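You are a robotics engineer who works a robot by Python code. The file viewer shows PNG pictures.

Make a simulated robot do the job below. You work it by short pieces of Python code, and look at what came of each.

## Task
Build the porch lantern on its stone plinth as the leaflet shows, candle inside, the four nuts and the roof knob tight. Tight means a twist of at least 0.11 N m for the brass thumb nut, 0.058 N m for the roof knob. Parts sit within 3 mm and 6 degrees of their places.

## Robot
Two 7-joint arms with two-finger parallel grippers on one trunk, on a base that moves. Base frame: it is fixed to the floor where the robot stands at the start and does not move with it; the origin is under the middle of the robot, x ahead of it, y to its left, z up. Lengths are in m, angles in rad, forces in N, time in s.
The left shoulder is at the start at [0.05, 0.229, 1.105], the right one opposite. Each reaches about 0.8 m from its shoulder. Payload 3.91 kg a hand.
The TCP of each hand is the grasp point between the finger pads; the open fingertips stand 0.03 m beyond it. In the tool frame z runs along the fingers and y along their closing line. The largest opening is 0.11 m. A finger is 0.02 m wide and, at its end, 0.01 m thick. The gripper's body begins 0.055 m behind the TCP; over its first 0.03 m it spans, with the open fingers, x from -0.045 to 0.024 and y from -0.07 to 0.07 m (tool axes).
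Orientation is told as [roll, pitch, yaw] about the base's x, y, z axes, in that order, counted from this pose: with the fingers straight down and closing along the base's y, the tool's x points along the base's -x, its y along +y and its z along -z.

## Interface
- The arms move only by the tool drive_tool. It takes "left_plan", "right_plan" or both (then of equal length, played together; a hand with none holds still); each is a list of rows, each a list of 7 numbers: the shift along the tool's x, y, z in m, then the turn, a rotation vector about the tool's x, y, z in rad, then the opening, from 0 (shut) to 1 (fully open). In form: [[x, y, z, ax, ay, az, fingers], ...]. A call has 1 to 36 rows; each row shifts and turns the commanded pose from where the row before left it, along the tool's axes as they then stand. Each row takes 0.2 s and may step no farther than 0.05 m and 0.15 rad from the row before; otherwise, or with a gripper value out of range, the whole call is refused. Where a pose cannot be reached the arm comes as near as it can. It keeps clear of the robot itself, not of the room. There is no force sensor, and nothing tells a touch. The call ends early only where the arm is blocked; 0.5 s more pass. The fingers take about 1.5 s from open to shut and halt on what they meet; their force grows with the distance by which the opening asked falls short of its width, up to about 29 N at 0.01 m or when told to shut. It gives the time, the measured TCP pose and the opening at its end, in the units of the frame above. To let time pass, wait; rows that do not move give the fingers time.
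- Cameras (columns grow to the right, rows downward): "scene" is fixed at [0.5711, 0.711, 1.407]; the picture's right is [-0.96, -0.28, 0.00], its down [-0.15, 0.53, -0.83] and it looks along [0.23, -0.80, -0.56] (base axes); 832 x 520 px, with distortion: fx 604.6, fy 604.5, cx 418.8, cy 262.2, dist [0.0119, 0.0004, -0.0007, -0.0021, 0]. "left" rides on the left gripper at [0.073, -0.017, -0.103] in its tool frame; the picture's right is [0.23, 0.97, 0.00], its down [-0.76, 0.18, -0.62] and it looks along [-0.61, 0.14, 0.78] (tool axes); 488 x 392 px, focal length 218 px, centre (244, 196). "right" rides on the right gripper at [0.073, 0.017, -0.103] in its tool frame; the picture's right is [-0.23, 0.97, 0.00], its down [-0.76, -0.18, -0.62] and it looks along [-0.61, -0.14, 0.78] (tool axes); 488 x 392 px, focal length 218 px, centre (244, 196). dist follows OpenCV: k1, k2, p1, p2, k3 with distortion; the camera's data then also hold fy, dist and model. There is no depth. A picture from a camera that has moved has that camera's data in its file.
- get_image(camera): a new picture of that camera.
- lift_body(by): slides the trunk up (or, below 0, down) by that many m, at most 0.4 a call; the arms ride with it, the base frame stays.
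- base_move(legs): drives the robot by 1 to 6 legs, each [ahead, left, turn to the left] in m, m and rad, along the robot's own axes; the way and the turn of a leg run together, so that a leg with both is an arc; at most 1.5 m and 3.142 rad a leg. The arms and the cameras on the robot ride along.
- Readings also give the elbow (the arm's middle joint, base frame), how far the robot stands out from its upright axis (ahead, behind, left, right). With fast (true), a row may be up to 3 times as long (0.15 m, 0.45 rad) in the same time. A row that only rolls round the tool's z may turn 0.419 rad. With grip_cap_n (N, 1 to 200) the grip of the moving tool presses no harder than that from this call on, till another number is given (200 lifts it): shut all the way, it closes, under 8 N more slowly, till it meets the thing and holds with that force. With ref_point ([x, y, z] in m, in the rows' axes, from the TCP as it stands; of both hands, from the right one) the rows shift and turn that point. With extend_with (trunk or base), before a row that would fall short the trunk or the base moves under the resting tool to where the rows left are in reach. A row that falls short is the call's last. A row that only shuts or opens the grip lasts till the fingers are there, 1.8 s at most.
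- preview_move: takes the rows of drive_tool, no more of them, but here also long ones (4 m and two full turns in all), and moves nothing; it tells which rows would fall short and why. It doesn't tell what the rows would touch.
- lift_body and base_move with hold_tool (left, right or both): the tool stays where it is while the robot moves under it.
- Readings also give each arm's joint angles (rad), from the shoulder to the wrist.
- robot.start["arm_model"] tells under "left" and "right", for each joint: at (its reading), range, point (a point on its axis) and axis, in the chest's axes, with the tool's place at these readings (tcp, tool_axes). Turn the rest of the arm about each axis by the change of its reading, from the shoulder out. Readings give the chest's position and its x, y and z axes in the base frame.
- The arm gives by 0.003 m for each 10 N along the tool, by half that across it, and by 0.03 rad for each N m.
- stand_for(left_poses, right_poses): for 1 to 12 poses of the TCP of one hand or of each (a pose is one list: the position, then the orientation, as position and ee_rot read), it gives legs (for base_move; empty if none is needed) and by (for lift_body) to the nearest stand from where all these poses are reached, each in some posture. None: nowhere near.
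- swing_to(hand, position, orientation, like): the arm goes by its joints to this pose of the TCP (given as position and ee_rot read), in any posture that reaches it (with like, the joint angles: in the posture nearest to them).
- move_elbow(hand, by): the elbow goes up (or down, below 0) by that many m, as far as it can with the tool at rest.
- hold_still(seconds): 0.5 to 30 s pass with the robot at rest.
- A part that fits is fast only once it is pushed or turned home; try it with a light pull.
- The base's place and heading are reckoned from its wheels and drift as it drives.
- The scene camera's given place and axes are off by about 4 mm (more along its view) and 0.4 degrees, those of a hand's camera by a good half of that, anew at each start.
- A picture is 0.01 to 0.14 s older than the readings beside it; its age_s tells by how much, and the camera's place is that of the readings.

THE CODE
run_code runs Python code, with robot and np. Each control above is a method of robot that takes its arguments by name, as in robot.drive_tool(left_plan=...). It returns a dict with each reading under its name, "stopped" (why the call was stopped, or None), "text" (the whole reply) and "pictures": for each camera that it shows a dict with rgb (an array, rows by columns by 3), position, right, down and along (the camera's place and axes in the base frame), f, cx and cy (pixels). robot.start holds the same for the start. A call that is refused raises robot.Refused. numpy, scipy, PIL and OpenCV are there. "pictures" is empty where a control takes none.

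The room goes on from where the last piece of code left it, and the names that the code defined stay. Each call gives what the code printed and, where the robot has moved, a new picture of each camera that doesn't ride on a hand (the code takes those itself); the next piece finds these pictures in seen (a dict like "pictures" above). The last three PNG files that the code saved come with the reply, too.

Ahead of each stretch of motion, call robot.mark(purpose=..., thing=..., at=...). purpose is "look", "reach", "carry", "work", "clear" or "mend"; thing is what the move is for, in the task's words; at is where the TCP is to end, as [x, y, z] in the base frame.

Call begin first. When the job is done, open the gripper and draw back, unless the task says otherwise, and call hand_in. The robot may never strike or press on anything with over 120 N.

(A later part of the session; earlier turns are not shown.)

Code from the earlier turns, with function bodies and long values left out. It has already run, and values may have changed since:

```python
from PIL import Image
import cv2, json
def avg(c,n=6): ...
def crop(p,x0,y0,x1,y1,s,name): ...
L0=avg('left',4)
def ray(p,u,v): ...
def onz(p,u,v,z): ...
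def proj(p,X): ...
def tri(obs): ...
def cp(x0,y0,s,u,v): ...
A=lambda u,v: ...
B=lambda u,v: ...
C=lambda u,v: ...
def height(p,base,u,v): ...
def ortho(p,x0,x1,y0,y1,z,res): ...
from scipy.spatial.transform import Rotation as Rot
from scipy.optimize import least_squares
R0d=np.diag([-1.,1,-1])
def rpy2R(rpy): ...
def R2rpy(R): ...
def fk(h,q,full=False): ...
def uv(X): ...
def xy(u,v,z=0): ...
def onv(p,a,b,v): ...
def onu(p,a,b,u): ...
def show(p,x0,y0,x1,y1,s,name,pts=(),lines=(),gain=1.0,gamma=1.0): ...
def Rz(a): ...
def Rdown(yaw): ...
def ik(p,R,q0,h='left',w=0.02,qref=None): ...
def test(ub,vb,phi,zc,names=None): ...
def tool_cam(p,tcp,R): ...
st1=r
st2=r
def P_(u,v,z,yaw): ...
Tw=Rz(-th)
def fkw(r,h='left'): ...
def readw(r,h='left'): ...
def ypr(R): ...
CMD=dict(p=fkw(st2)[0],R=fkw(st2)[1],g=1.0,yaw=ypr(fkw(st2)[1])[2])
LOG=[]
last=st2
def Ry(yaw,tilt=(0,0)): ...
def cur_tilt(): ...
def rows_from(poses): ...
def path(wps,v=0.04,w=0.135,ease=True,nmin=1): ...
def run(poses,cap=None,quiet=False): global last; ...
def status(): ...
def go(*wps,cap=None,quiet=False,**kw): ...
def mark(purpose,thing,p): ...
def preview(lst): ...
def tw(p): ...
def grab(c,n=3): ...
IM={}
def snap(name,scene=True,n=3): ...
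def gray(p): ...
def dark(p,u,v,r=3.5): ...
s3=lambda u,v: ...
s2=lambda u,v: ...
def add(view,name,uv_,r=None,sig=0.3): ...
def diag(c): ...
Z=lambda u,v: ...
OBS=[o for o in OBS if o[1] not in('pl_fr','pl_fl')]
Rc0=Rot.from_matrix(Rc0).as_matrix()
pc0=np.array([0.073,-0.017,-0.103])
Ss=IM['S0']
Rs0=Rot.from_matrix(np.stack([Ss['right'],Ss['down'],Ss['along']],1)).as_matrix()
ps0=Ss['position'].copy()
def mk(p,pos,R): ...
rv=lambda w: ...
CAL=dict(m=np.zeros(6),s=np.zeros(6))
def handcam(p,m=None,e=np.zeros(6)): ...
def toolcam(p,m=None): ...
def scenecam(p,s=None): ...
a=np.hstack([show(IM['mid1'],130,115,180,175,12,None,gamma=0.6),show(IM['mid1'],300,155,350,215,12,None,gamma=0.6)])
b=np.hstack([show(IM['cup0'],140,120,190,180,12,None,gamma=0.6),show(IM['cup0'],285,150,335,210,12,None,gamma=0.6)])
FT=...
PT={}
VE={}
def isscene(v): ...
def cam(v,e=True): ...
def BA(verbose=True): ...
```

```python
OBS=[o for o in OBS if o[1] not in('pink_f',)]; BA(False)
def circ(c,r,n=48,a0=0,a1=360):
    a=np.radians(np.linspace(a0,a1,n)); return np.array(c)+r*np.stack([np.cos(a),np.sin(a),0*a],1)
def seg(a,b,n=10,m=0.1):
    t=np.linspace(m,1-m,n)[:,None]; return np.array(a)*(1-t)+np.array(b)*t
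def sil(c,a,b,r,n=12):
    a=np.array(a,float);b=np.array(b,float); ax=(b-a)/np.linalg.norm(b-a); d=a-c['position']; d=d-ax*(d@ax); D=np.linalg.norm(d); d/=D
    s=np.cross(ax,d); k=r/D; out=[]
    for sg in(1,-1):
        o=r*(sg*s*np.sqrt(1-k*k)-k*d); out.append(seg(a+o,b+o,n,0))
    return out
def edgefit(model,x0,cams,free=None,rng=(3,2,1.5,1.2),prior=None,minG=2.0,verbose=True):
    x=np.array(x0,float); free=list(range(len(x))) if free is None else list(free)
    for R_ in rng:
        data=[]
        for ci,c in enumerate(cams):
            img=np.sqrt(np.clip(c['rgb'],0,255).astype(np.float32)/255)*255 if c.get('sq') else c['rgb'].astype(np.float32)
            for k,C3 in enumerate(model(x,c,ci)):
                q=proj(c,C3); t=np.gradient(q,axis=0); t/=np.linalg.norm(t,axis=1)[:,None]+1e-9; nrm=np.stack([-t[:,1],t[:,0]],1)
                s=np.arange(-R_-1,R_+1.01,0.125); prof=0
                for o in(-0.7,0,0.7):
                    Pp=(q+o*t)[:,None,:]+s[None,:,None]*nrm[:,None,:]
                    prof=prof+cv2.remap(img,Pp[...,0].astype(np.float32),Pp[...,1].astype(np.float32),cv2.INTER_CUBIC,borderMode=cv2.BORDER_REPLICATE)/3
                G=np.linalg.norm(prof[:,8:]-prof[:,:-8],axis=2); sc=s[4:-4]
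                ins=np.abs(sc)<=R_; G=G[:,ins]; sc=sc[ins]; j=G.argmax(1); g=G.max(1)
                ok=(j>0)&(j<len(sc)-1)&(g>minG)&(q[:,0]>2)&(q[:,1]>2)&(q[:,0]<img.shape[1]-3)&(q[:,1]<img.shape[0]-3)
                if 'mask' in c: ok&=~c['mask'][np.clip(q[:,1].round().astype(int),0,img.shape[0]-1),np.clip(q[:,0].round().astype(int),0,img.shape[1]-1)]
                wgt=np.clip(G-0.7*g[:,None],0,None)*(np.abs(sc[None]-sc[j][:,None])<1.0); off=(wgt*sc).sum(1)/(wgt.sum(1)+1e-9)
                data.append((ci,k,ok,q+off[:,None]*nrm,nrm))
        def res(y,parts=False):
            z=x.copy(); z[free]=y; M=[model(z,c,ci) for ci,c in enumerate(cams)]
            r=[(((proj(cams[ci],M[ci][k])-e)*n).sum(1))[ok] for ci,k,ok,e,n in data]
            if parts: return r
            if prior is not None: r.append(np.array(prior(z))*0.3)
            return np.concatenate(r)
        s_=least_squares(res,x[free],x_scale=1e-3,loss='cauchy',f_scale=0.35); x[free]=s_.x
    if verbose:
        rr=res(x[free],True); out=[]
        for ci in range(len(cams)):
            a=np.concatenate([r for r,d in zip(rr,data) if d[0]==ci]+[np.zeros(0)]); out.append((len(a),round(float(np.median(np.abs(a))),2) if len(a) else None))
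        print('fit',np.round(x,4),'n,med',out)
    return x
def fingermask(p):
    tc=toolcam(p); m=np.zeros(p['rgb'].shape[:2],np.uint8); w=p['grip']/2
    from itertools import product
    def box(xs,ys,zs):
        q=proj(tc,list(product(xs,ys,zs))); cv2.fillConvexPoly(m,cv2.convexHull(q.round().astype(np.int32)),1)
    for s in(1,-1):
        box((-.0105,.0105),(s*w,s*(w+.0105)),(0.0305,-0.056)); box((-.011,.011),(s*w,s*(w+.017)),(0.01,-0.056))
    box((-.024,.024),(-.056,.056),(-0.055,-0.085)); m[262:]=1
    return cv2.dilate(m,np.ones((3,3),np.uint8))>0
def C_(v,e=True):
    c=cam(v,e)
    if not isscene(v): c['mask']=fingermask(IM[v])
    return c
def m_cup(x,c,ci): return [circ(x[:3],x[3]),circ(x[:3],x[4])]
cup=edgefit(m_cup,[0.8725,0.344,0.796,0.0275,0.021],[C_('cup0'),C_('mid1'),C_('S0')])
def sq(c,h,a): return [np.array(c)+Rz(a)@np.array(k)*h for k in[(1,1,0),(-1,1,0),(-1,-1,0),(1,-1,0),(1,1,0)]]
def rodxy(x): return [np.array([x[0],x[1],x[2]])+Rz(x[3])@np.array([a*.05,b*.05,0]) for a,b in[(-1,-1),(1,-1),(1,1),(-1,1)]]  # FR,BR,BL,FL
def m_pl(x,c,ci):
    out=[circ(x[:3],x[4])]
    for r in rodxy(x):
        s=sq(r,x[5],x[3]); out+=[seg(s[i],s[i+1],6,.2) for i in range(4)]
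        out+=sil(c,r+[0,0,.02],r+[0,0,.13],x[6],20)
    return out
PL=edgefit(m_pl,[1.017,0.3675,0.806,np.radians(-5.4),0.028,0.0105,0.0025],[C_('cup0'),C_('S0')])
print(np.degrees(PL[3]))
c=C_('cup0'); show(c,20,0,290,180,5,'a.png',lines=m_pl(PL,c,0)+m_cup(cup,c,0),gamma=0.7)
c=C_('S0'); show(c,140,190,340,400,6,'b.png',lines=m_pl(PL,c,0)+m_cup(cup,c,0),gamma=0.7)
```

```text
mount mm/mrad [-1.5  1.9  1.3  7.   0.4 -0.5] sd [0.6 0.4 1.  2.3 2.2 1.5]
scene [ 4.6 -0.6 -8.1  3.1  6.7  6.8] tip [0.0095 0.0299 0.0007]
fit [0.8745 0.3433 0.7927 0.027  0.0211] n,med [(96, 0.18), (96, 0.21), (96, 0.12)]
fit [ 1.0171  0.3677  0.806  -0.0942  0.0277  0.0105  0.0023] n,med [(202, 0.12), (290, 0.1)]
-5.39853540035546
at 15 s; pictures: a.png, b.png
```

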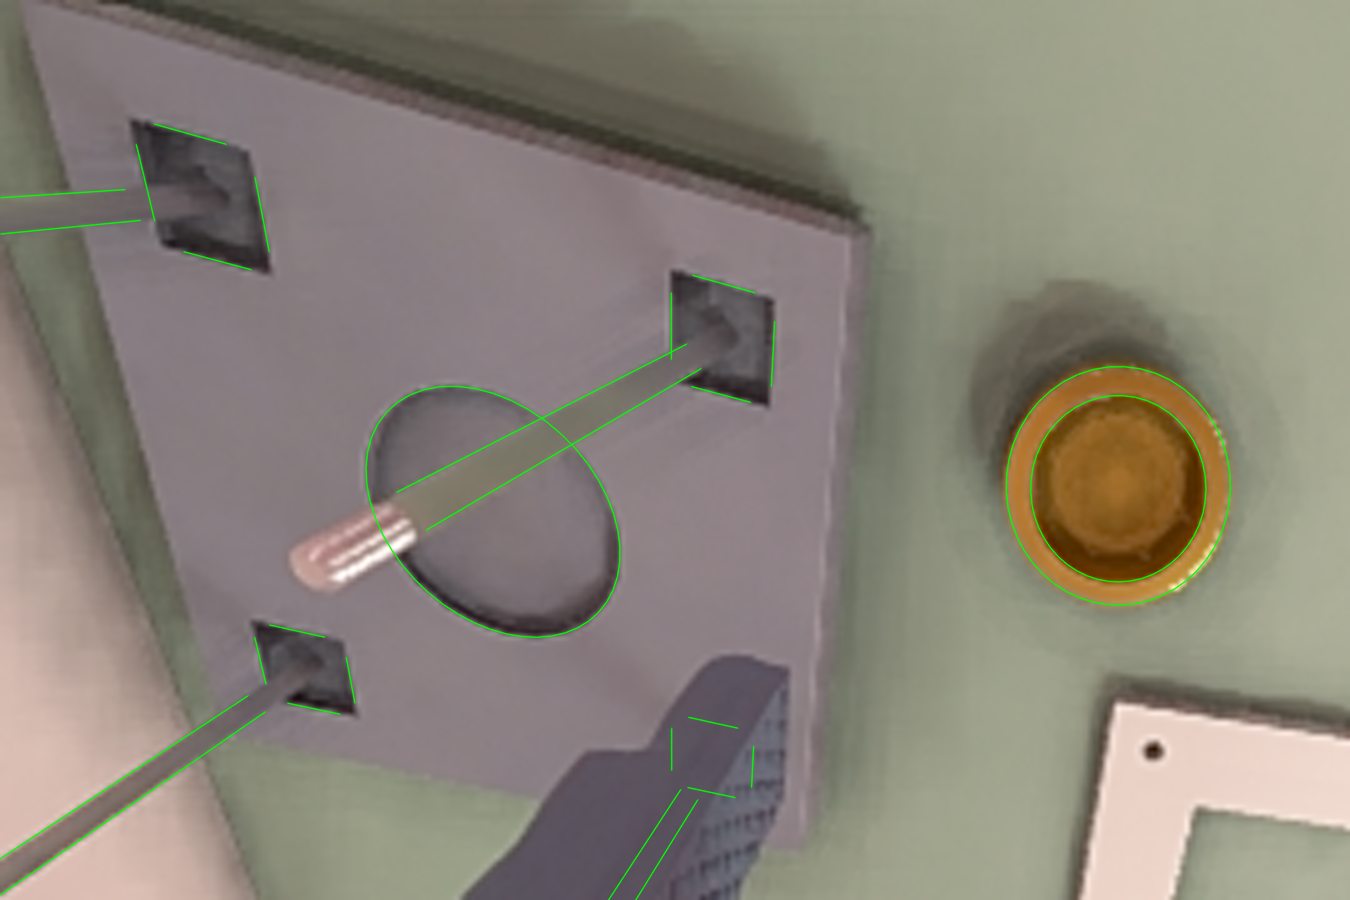

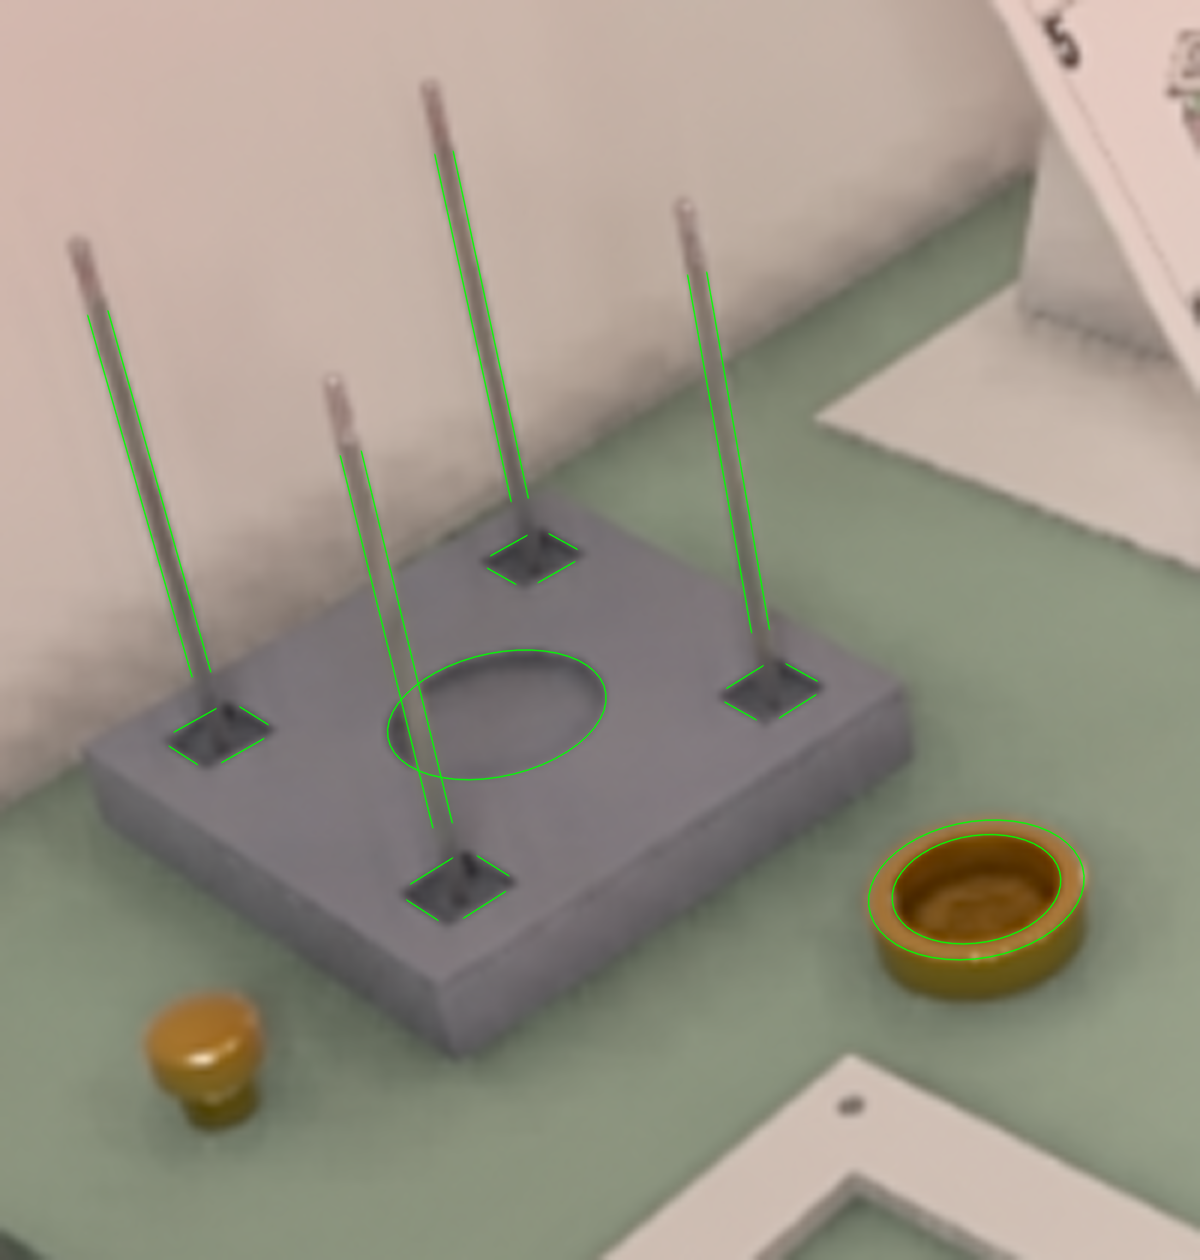

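```python
def az(c,X): d=c['position']-np.array(X); return np.degrees(np.arctan2(d[1],d[0]))
def near(c,X,r,half=60,n=20): a=az(c,X); return circ(X,r,n,a-half,a+half)
def far(c,X,r,half=60,n=20): a=az(c,X)+180; return circ(X,r,n,a-half,a+half)
cS=C_('S0')
print('cup bottom'); edgefit(lambda x,c,ci:[near(c,[cup[0],cup[1],x[0]],0.027)],[0.778],[cS])
print('recess floor'); 
for v in ('cup0','S0'): edgefit(lambda x,c,ci:[far(c,[PL[0],PL[1],x[0]],0.0277,50)],[0.802],[C_(v)],rng=(1.2,1))
print('cup floor'); edgefit(lambda x,c,ci:[far(c,[cup[0],cup[1],x[0]],0.021,50)],[0.781],[C_('cup0'),cS],rng=(2,1))
def m_plb(x,c,ci):
    s=sq([PL[0],PL[1],x[0]],x[1],PL[3]); return [seg(s[0],s[1],20),seg(s[1],s[2],20)]
print('plinth bottom'); xb=edgefit(m_plb,[0.778,0.075],[cS],free=[0])
def m_can(x,c,ci): return [circ([x[0],x[1],x[2]],x[3]),near(c,[x[0],x[1],x[4]],x[3])[::1] if ci==2 else far(c,[x[0],x[1],x[2]],x[3])]+sil(c,[x[0],x[1],x[4]+.005],[x[0],x[1],x[2]-.003],x[3])
can=edgefit(m_can,[0.688,0.303,0.846,0.02,0.778],[C_('cup0'),C_('mid1'),cS])
c=C_('cup0'); show(c,370,50,488,140,8,'a.png',lines=m_can(can,c,0),gamma=0.7)
show(cS,390,310,450,400,10,'b.png',lines=m_can(can,cS,2),gamma=0.7)
show(cS,145,290,330,385,8,'c.png',lines=m_plb(xb,cS,2),gamma=0.6)
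print(tri([(C_('cup0'),*s3(1367,329)),(cS,*B(703,535))]))
```

```text
cup bottom
fit [0.7782] n,med [(20, 0.08)]
recess floor
fit [0.8019] n,med [(10, 0.19)]
fit [0.8039] n,med [(2, 0.4)]
cup floor
fit [0.7776] n,med [(9, 0.7), (18, 0.24)]
plinth bottom
fit [0.7791 0.075 ] n,med [(34, 0.27)]
fit [0.6877 0.3046 0.8459 0.0198 0.7802] n,med [(78, 0.2), (90, 0.21), (80, 0.18)]
(array([0.6874, 0.3046, 0.8703]), [array([ 0.2, -0.1]), array([-0.1,  0.1])])
at 15 s; pictures: a.png, b.png, c.png
```

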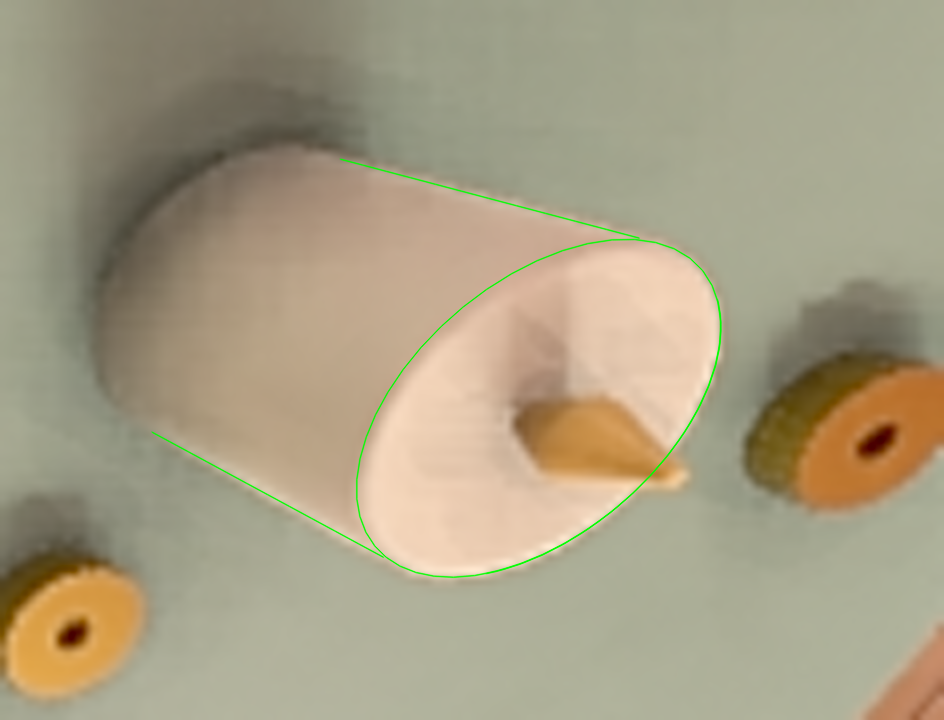

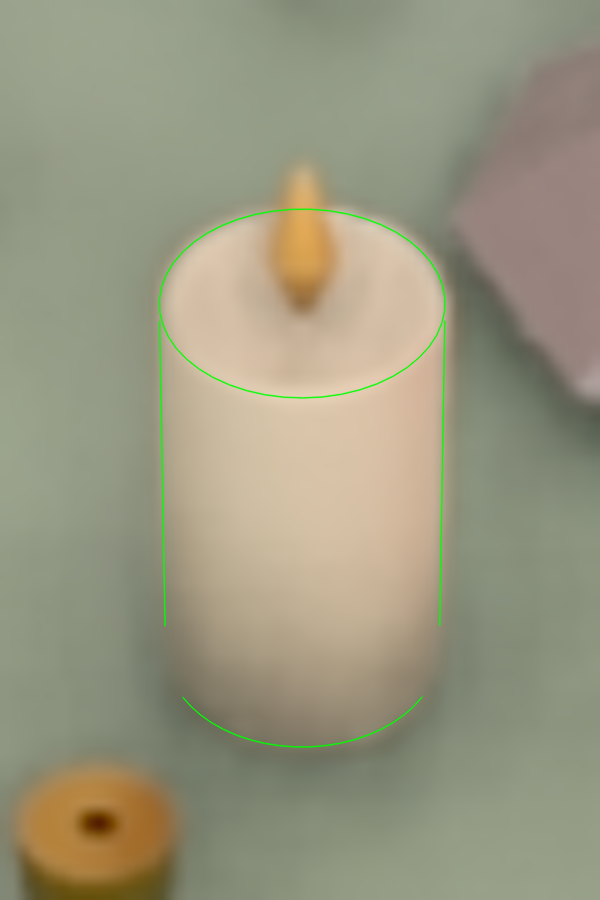

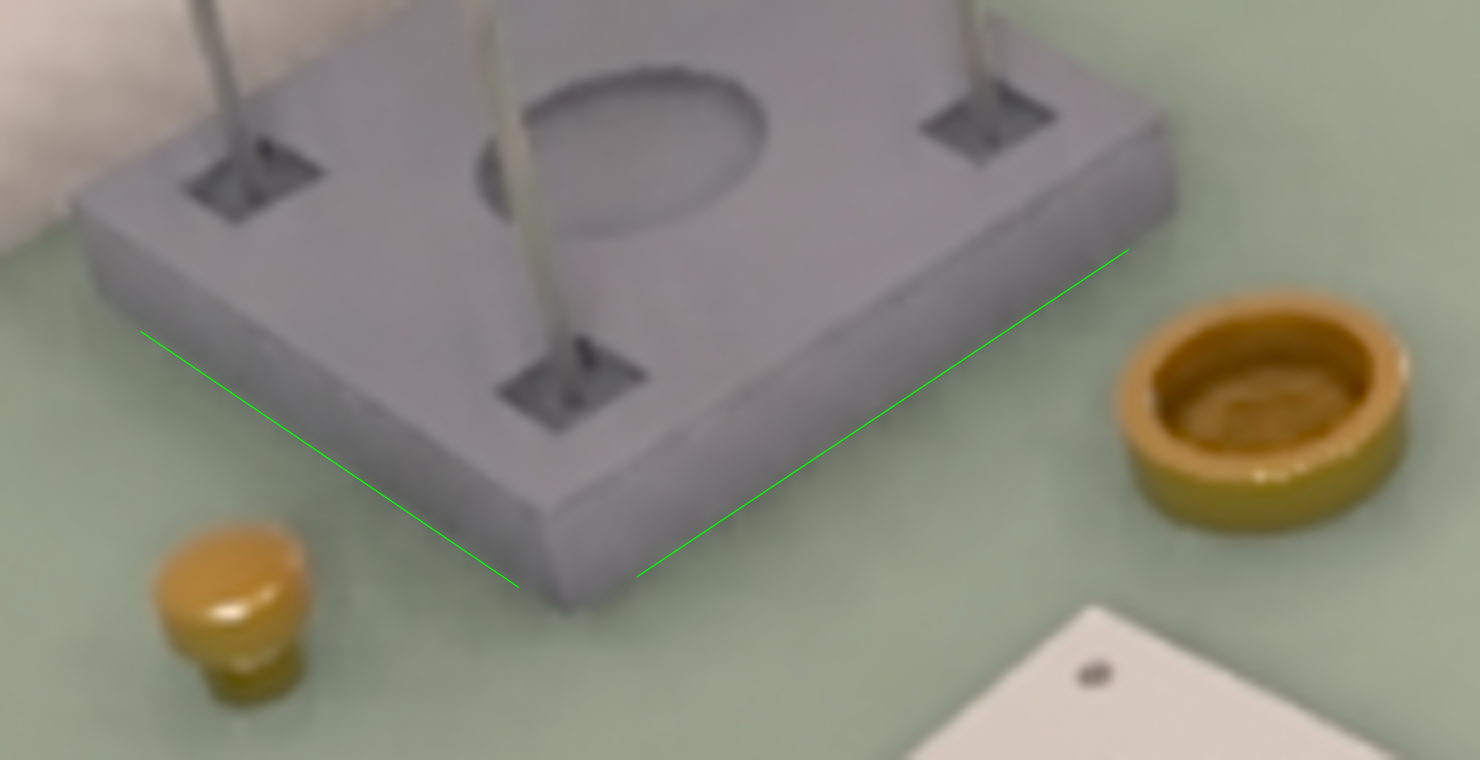

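```python
ZT=0.778
go(dict(p=(0.8745,0.3433,0.87),yaw=84.6,g=0.072),dict(p=(0.8745,0.3433,0.8145),v=0.025))
p=snap('cup1'); c=C_('cup1')
x=edgefit(m_cup,cup,[c],free=[0,1,2]); x2=edgefit(m_cup,cup,[c,C_('cup0'),cS],free=[0,1,2,3,4])
print('in tool',p['tR'].T@(x[:3]-p['tp']),p['tR'].T@(x2[:3]-p['tp']))
show(c,0,0,488,260,3,'a.png',lines=m_cup(cup,c,0)+m_pl(PL,c,0),gamma=0.8)
```

```text
t16.5 cmd [0.8745 0.3433 0.8145] yaw 84.6 | fk-cmd mm [-0.3  0.2 -2.4] rot [ 0.26  0.13 -0.17] | read-cmd [-0.9  0.1 -0.3] | grip 0.0724 zc 1.231 q [ 1.48  1.6  -2.28  1.57 -1.57  0.78 -0.83]
fit [0.8743 0.3442 0.7908 0.027  0.0211] n,med [(54, 0.42)]
fit [0.8745 0.3434 0.7929 0.027  0.0211] n,med [(53, 0.52), (96, 0.15), (96, 0.09)]
in tool [-0.0007 -0.      0.0213] [ 0.0001 -0.0003  0.0192]
at 16 s; pictures: scene, a.png
```

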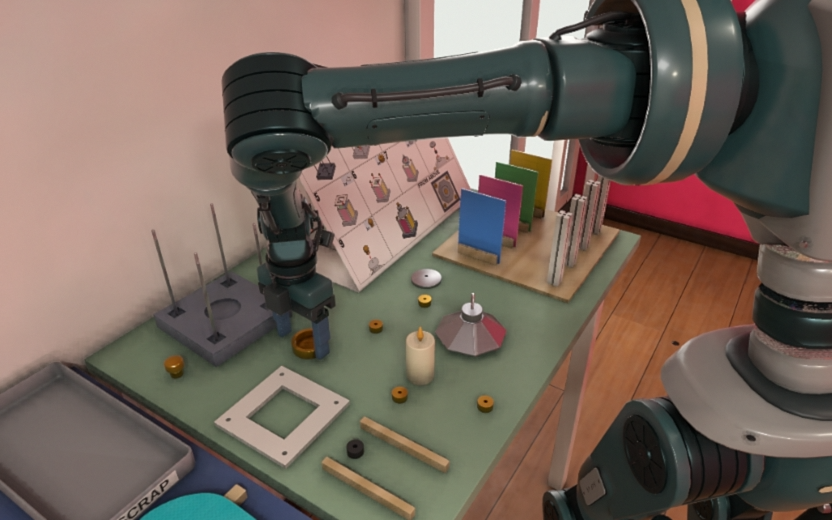

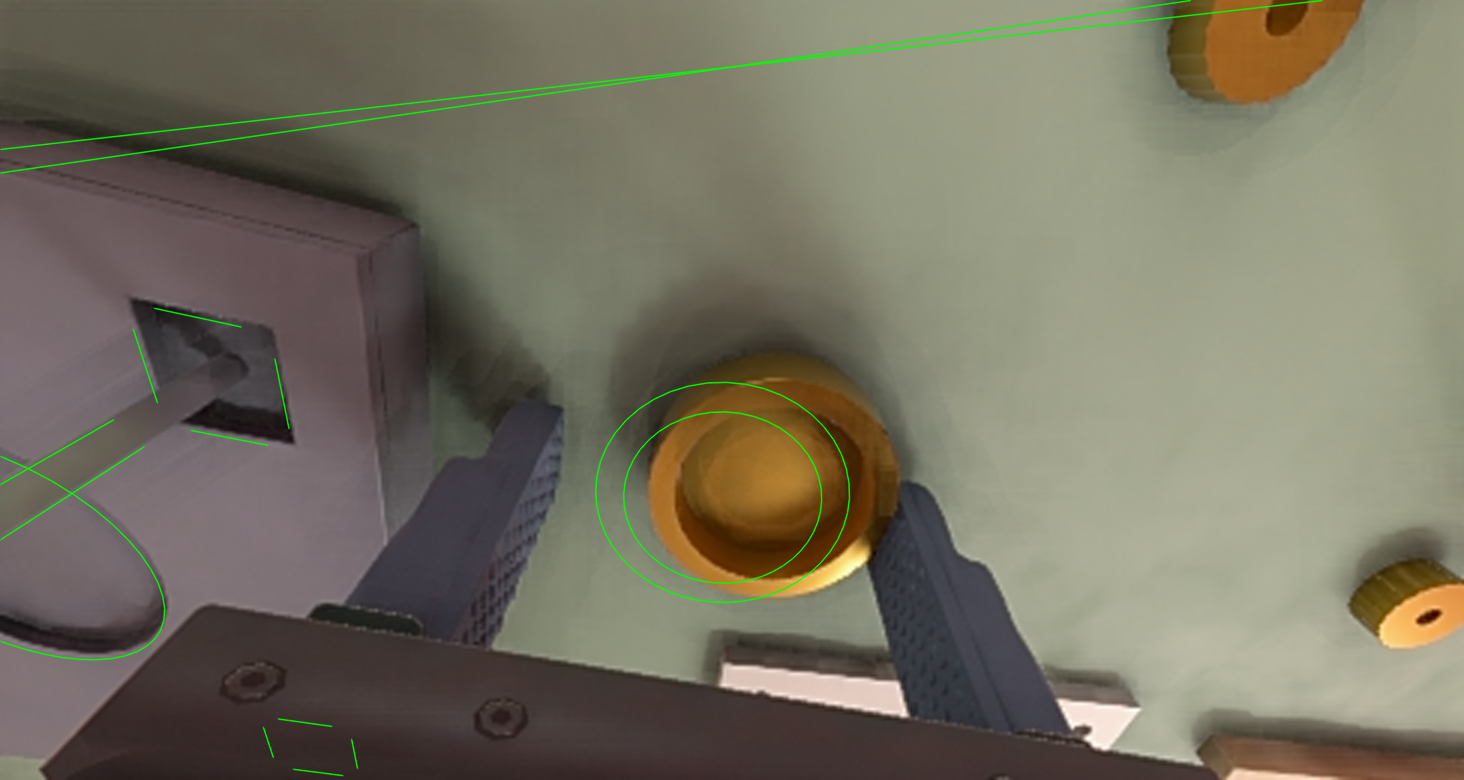

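```python
def show(p,x0,y0,x1,y1,s,name,pts=(),lines=(),gain=1.0,gamma=1.0):
    x0,y0,x1,y1=[int(round(k)) for k in (x0,y0,x1,y1)]
    a=p['rgb'].astype(np.float32)
    a=cv2.copyMakeBorder(a,300,300,300,300,cv2.BORDER_CONSTANT)[y0+300:y1+300,x0+300:x1+300]
    a=cv2.resize(a,None,fx=s,fy=s,interpolation=cv2.INTER_CUBIC)
    a=np.clip(255*(np.clip(a*gain,0,255)/255)**gamma,0,255).astype(np.uint8).copy()
    def f(X):
        X=np.atleast_2d(np.array(X,float)); X=X[(X-p['position'])@p['along']>0.02]
        return (np.atleast_2d(proj(p,X))-[x0,y0]+0.5)*s-0.5 if len(X) else np.zeros((0,2))
    for X in pts:
        for q in f(X): cv2.circle(a,(int(q[0]*16),int(q[1]*16)),32,(0,255,0),-1,cv2.LINE_AA,4)
    cols=[(0,255,0),(0,255,255),(255,255,0),(255,0,255)]
    for X in lines:
        c=cols[0]
        if isinstance(X,tuple): X,c=X; c=cols[c]
        q=f(X)
        if len(q)>1: cv2.polylines(a,[(q*16).astype(np.int32)],False,c,1,cv2.LINE_AA,4)
    if name: Image.fromarray(a).save(name)
    return a
def tips(p,R,w): 
    return [(np.array([p+R@np.array([a*.0095,s*w/2,z]) for a,z in[(1,-.02),(1,.03),(-1,.03),(-1,-.02)]]),2) for s in(1,-1)]
a=show(C_('cup0_s'),250,280,360,380,7,None,lines=m_cup(cup,c,0),gamma=0.7); b=show(C_('cup1_s'),250,280,360,380,7,None,lines=m_cup(cup,c,0)+tips(p['tp'],p['tR'],p['grip']),gamma=0.7)
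Image.fromarray(np.hstack([a,b])).save('a.png')
x=edgefit(m_cup,cup+[-0.011,0,0,0,0],[C_('cup1')],free=[0,1,2],rng=(4,3,2,1.5))
show(C_('cup1'),160,90,340,220,7,'b.png',lines=m_cup(x,c,0)+tips(p['tp'],p['tR'],p['grip']))
print(last['text'])
```

```text
fit [0.8637 0.3415 0.7915 0.027  0.0211] n,med [(86, 0.3)]
clock: 16.5
left_position: [0.9353, 0.0795, 0.8142]
left_ee_rot: [0.001, -0.002, 1.188]
left_grip_width: 0.0724
left_joint angles: [1.478, 1.6, -2.279, 1.574, -1.573, 0.775, -0.833]
left_elbow: [0.8274, 0.255, 1.222]
right_position: [0.2626, -0.3261, 1.1883]
right_ee_rot: [-0.001, 0.001, -1.151]
right_grip_width: 0.1099
right_joint angles: [1.592, 0.915, -1.07, 2.093, -1.283, 2.007, -1.895]
right_elbow: [-0.0066, -0.3324, 1.2478]
left joints allow a turn about the tool's z of: [2.094, -3.84]
trunk travel left (down, up): [-0.451, 0.052]
robot x, y, heading: [0.3128, 0.0875, -1.15]
stands out: [0.402, 0.295, 0.622, 0.533]
chest position: [0.312, 0.087, 1.2331]
chest axes: [[0.4084, -0.9128, 0.0001], [0.9128, 0.4084, 0.0001], [-0.0002, 0.0001, 1.0]]
at 16 s; pictures: a.png, b.png
```

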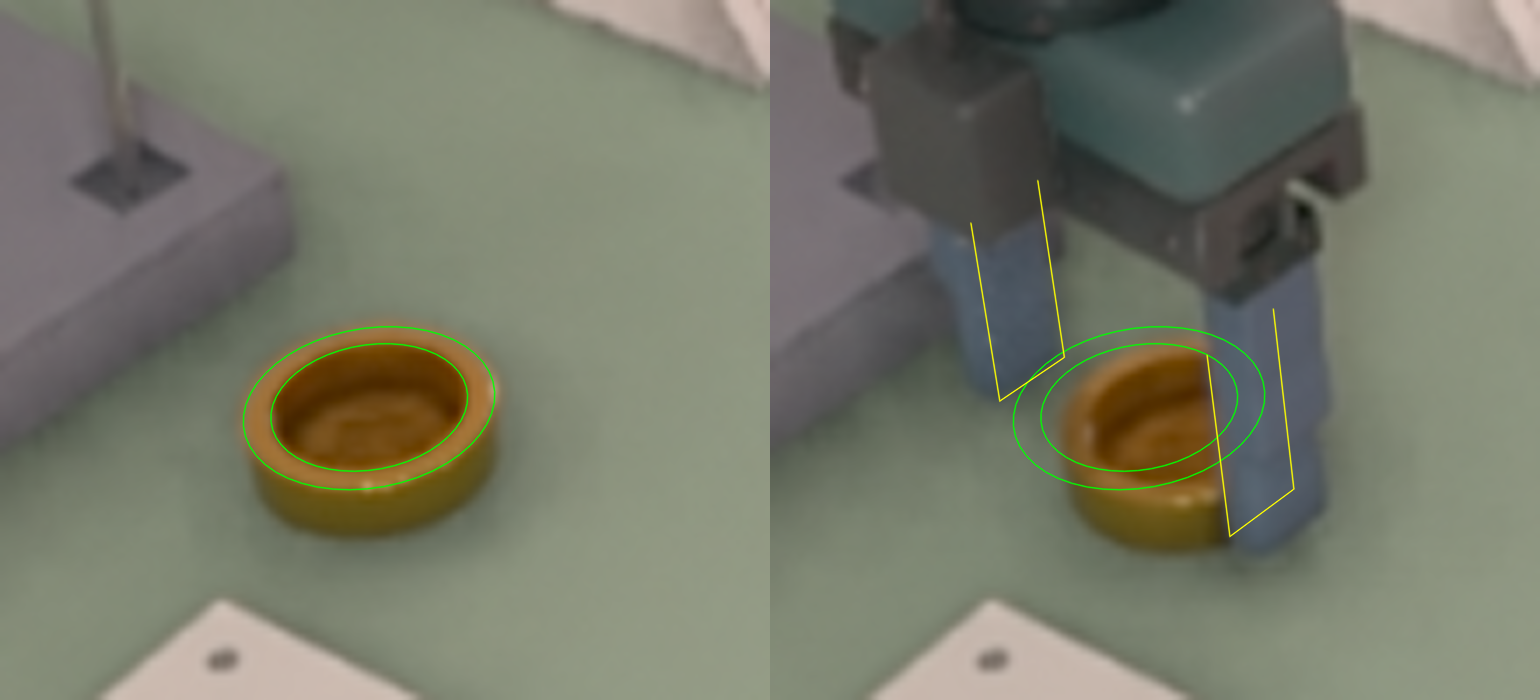

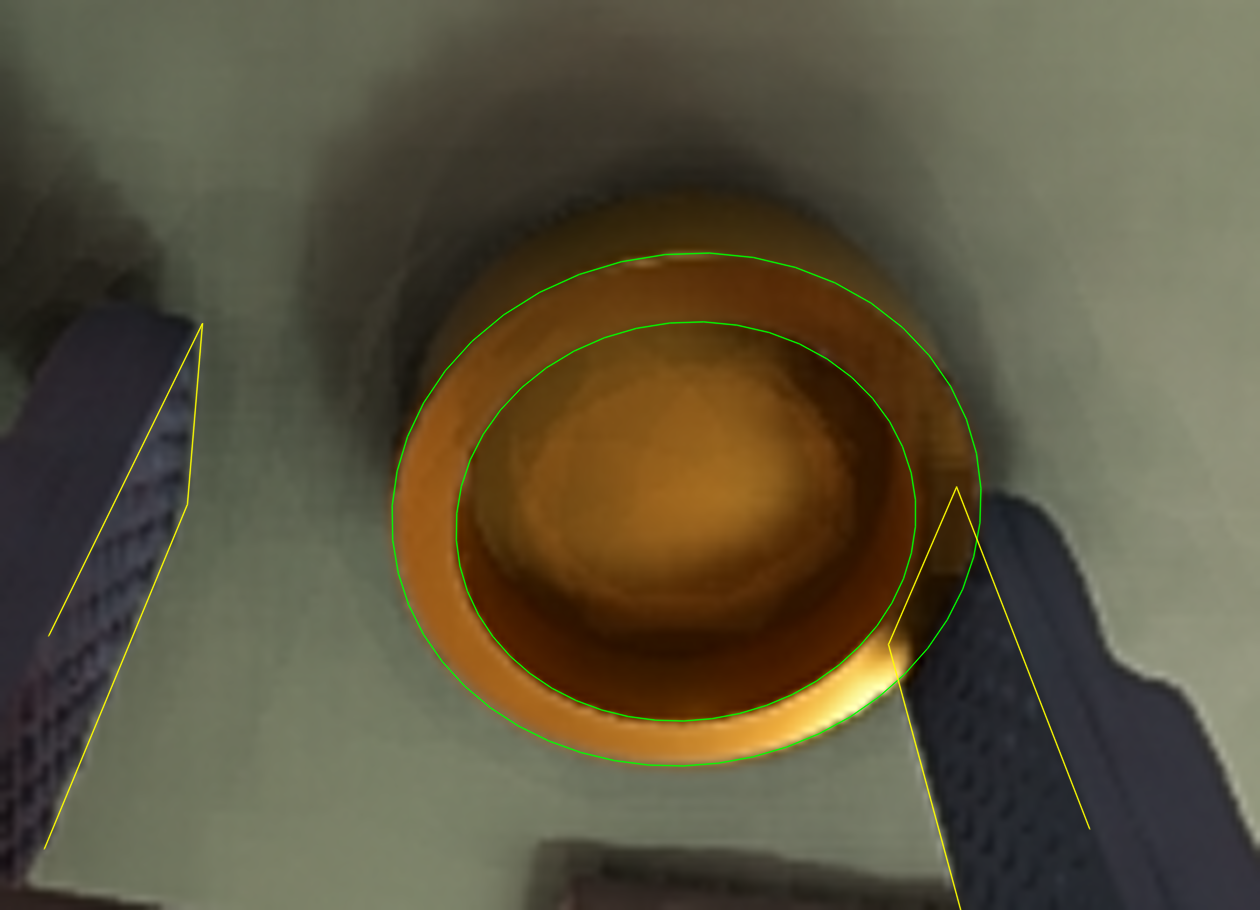

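```python
for r in [st1,st2]+[l['r'] for l in LOG]:
    pr,_=fk('right',np.array(r['right_joint angles']))
    print(r['clock'],r['chest position'],r['trunk travel left (down, up)'],r['chest axes'][2],'rightfk',pr,r['right_position'])
# camera pose from the plinth's outline
def posefit(v,model,x,sig=(0.002,0.002),verbose=True):
    base=C_(v,False); p=IM[v]
    def m(e,c,ci):
        out=[]
        for k in model(x,c,ci):
            k=(k-p['tp']-e[:3])@rv(e[3:])+p['tp']; k=k[(k-c['position'])@c['along']>0.03]
            if len(k)>2: out.append(k)
        return out
    return edgefit(m,np.zeros(6),[base],prior=lambda e:np.r_[e[:3]/sig[0],e[3:]/sig[1]],verbose=verbose)
def m_pl2(x,c,ci):
    out=[circ(x[:3],x[4])]
    for r in rodxy(x)[:1]:
        s=sq(r,x[5],x[3]); out+=[seg(s[i],s[i+1],10,.15) for i in range(4)]
        out+=sil(c,r+[0,0,.02],r+[0,0,.06],x[6],20)
    out+=[circ(PT['n2'],0.0025,12)]
    return out
e=posefit('cup1',m_pl2,PL)
```

```text
2.1 [0.0003, 0.001, 1.232] [-0.45, 0.053] [0.0002, 0.0, 1.0] rightfk [ 0.3568 -0.2144 -0.0432] [0.358, -0.2146, 1.1878]
9.7 [0.3128, 0.0879, 1.2314] [-0.451, 0.052] [0.0, 0.0, 1.0] rightfk [ 0.357  -0.2149 -0.0424] [0.2628, -0.3262, 1.1884]
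12.6 [0.3128, 0.088, 1.2319] [-0.451, 0.052] [0.0, 0.0001, 1.0] rightfk [ 0.3568 -0.2144 -0.0432] [0.2627, -0.3262, 1.1884]
14.8 [0.3129, 0.0879, 1.2312] [-0.451, 0.052] [0.0001, 0.0, 1.0] rightfk [ 0.3571 -0.2148 -0.0419] [0.2628, -0.3262, 1.1884]
16.5 [0.312, 0.087, 1.2331] [-0.451, 0.052] [-0.0002, 0.0001, 1.0] rightfk [ 0.3571 -0.2148 -0.0442] [0.2626, -0.3261, 1.1883]
fit [-0.0004 -0.0002  0.0016  0.0008 -0.      0.0044] n,med [(84, 0.12)]
at 16 s; pictures: none, as the robot has not moved
```

```python
def fkw(r,h='left'):
    p,R=fk(h,np.array(r[h+'_joint angles'])); Rc=Rot.from_matrix(np.array(r['chest axes']).T).as_matrix()
    return Tw@(np.array(r['chest position'])+Rc@p),Tw@Rc@R
for n,r in [('rack0',st2),('mid1',LOG[0]['r']),('cup0',LOG[1]['r']),('cup1',LOG[2]['r'])]:
    IM[n]['tp'],IM[n]['tR']=fkw(r); print(n,np.round((IM[n]['tp']-IM[n]['cmd']['p'])*1000,1),np.round((readw(r)[0]-IM[n]['tp'])*1000,1),np.round((IM[n]['rep']['position']-IM[n]['tp']-IM[n]['tR']@pc0)*1000,1))
add('cup1','n2',s3(1429,616),5)
add('cup1','sFR',diag([s3(*k) for k in [(130,296),(273,327),(295,444),(168,418)]]),None,.6)
BA()
cS=C_('S0')
PL=edgefit(m_pl,PL,[C_('cup0'),C_('S0')]); cup=edgefit(m_cup,cup,[C_('cup0'),C_('mid1'),cS])
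cup1=edgefit(m_cup,[0.8637,0.3415,cup[2],0.027,0.021],[C_('cup1')],free=[0,1,2])
edgefit(lambda x,c,ci:[near(c,[cup[0],cup[1],x[0]],0.027)],[0.778],[cS])
status()
```

```text
rack0 [-0.1  0.2  0.4] [-0.5 -0.4 -0.3] [ 1.1 -1.8  0.2]
mid1 [0.5 0.8 0.6] [-0.  -1.2  0.7] [-0.4 -1.7  1.2]
cup0 [-1.   1.8  0.5] [-1.3 -1.2  0.6] [ 0.7 -2.5  1. ]
cup1 [-0.8 -0.8 -0.3] [-0.1  0.9  0. ] [ 1.4 -0.1  0.5]
mount mm/mrad [-1.7  2.2  1.4  8.6 -0.9 -0.1] sd [0.5 0.3 0.9 2.  2.  1.4]
scene [ 5.4  0.5 -7.8  3.   8.   6.7] tip [0.0095 0.0299 0.0005]
fingers [[-0.2, -0.1], [0.0, -0.3], [0.1, 0.2], [0.1, 1.6], [0.3, 0.4], [0.2, -0.2], [0.0, -0.4], [-0.5, -0.3]]
mid1 rms 0.09 []
cup1 rms 0.26 []
rack0 rms 0.20 [('board1', [-0.2, -0.7])]
cup0 rms 0.12 []
S0 rms 0.13 []
cup0 [ 0.1 -0.2  0.1 -0.1  0.2 -0.4]
cup1 [-0.   0.2 -0.  -0.  -0.2  0.3]
mid1 [ 0.  -0.1 -0.  -0.1 -0.   0.1]
rack0 [-0.1  0.  -0.  -0.   0.1  0.1]
n4 [0.7723 0.1552 0.7878] [0.6 0.6 1.6]
n3 [0.8032 0.2527 0.7882] [0.4 0.5 1.3]
n2 [0.6893 0.3556 0.7879] [0.6 0.6 1.2]
n1 [0.5811 0.3078 0.7879] [0.7 0.6 1.3]
cap [0.8062 0.095  0.7861] [0.7 0.5 1.7]
f1 [0.854  0.4128 0.7845] [0.6 0.7 1.4]
f2 [0.7539 0.4141 0.7844] [0.6 0.7 1.4]
f3 [0.7556 0.5142 0.7839] [0.7 0.9 1.5]
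f4 [0.8556 0.5128 0.7841] [0.7 0.9 1.5]
sp [0.6859 0.4615 0.7875] [0.8 0.8 1.5]
leaf [0.8835 0.1895 0.782 ] [1.  0.9 2. ]
board1 [0.8373 0.0234 0.7846] [1.1 0.9 2.5]
post3 [ 0.6056 -0.1444  0.9206] [0.8 1.  2.7]
blue_b [ 0.8004 -0.0145  0.9118] [1.2 1.1 2.2]
blue_f [ 0.7143 -0.0127  0.9142] [1.  1.  2.2]
pink_b [ 0.7998 -0.0825  0.9114] [1.4 1.3 2.6]
green_b [ 0.799  -0.1512  0.9114] [1.7 1.8 3. ]
green_f [ 0.712  -0.1494  0.913 ] [1.2 1.6 3. ]
yel_b [ 0.7975 -0.2173  0.9142] [1.9 2.5 3.6]
yel_f [ 0.7116 -0.2169  0.9126] [1.4 2.3 3.5]
sFR [0.963  0.3223 0.8053] [0.7 0.7 1.5]
sBR [1.0624 0.3128 0.8064] [1.3 0.8 1.9]
sBL [1.0718 0.4124 0.8057] [1.2 1.  1.7]
rFR [0.9631 0.323  0.9555] [1.  0.8 1.6]
fit [ 1.0174  0.3676  0.8057 -0.0958  0.0278  0.0105  0.0023] n,med [(200, 0.15), (290, 0.1)]
fit [0.8747 0.3433 0.7925 0.027  0.0211] n,med [(96, 0.16), (96, 0.18), (96, 0.12)]
fit [0.863  0.341  0.7932 0.027  0.021 ] n,med [(85, 0.38)]
fit [0.778] n,med [(20, 0.09)]
t16.5 cmd [0.8745 0.3433 0.8145] yaw 84.6 | fk-cmd mm [-0.8 -0.8 -0.3] rot [ 0.26  0.13 -0.17] | read-cmd [-0.9  0.1 -0.3] | grip 0.0724 zc 1.231 q [ 1.48  1.6  -2.28  1.57 -1.57  0.78 -0.83]
at 16 s; pictures: none, as the robot has not moved
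```

```python
def grip(w,cap=None,quiet=False): return run([(CMD['p'].copy(),CMD['R'],min(1,w/0.11),CMD['yaw'])],cap,quiet)
def hold(n=1,w=None): return [(CMD['p'].copy(),CMD['R'],CMD['g'] if w is None else w/0.11,CMD['yaw'])]*n
def then_grip(ps,w): return ps+[(ps[-1][0],ps[-1][1],min(1,w/0.11),ps[-1][3])]
mark('reach','candle cup',(0.864,0.3415,0.814))
run(then_grip(path([dict(p=(0.8642,0.3418,0.8142),g=0.064)],v=0.004),0.04))
p=snap('cup2',False)
cup2=edgefit(m_cup,[0.8637,0.3415,cup[2],0.027,0.021],[C_('cup2')],free=[0,1,2]); print(p['tR'].T@(cup2[:3]-p['tp']))
PY=np.degrees(PL[3])
mark('carry','candle cup',(PL[0],PL[1],0.838))
go(dict(p=(0.866,0.352,0.89),v=0.025),dict(p=(0.90,0.375,0.945),v=0.025),dict(p=(0.99,0.37,0.945),yaw=90+PY,v=0.025),dict(p=(PL[0],PL[1],0.91),v=0.02),dict(p=(PL[0],PL[1],0.858),v=0.012))
p=snap('cup3'); c=C_('cup3')
show(c,0,0,488,260,3,'a.png',lines=m_pl(PL,c,0),gamma=0.8)
```

```text
t18.2 cmd [0.8642 0.3418 0.8142] yaw 84.6 | fk-cmd mm [-0.6 -1.5 -0.3] rot [-0.11  0.05 -0.11] | read-cmd [ 1.2 -1.3  0.8] | grip 0.0519 zc 1.231 q [ 1.47  1.62 -2.27  1.62 -1.61  0.77 -0.79]
fit [0.8633 0.3383 0.7938 0.027  0.021 ] n,med [(74, 0.39)]
[0.002  0.     0.0202]
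t22.0 cmd [1.0174 0.3676 0.858 ] yaw 84.5 | fk-cmd mm [-0.1  0.3  1.5] rot [-0.23 -0.01  0.06] | read-cmd [-1.  -0.4  0.5] | grip 0.0518 zc 1.231 q [ 1.23  1.34 -1.91  0.84 -1.13  1.02 -1.41]
at 22 s; pictures: scene, a.png
```

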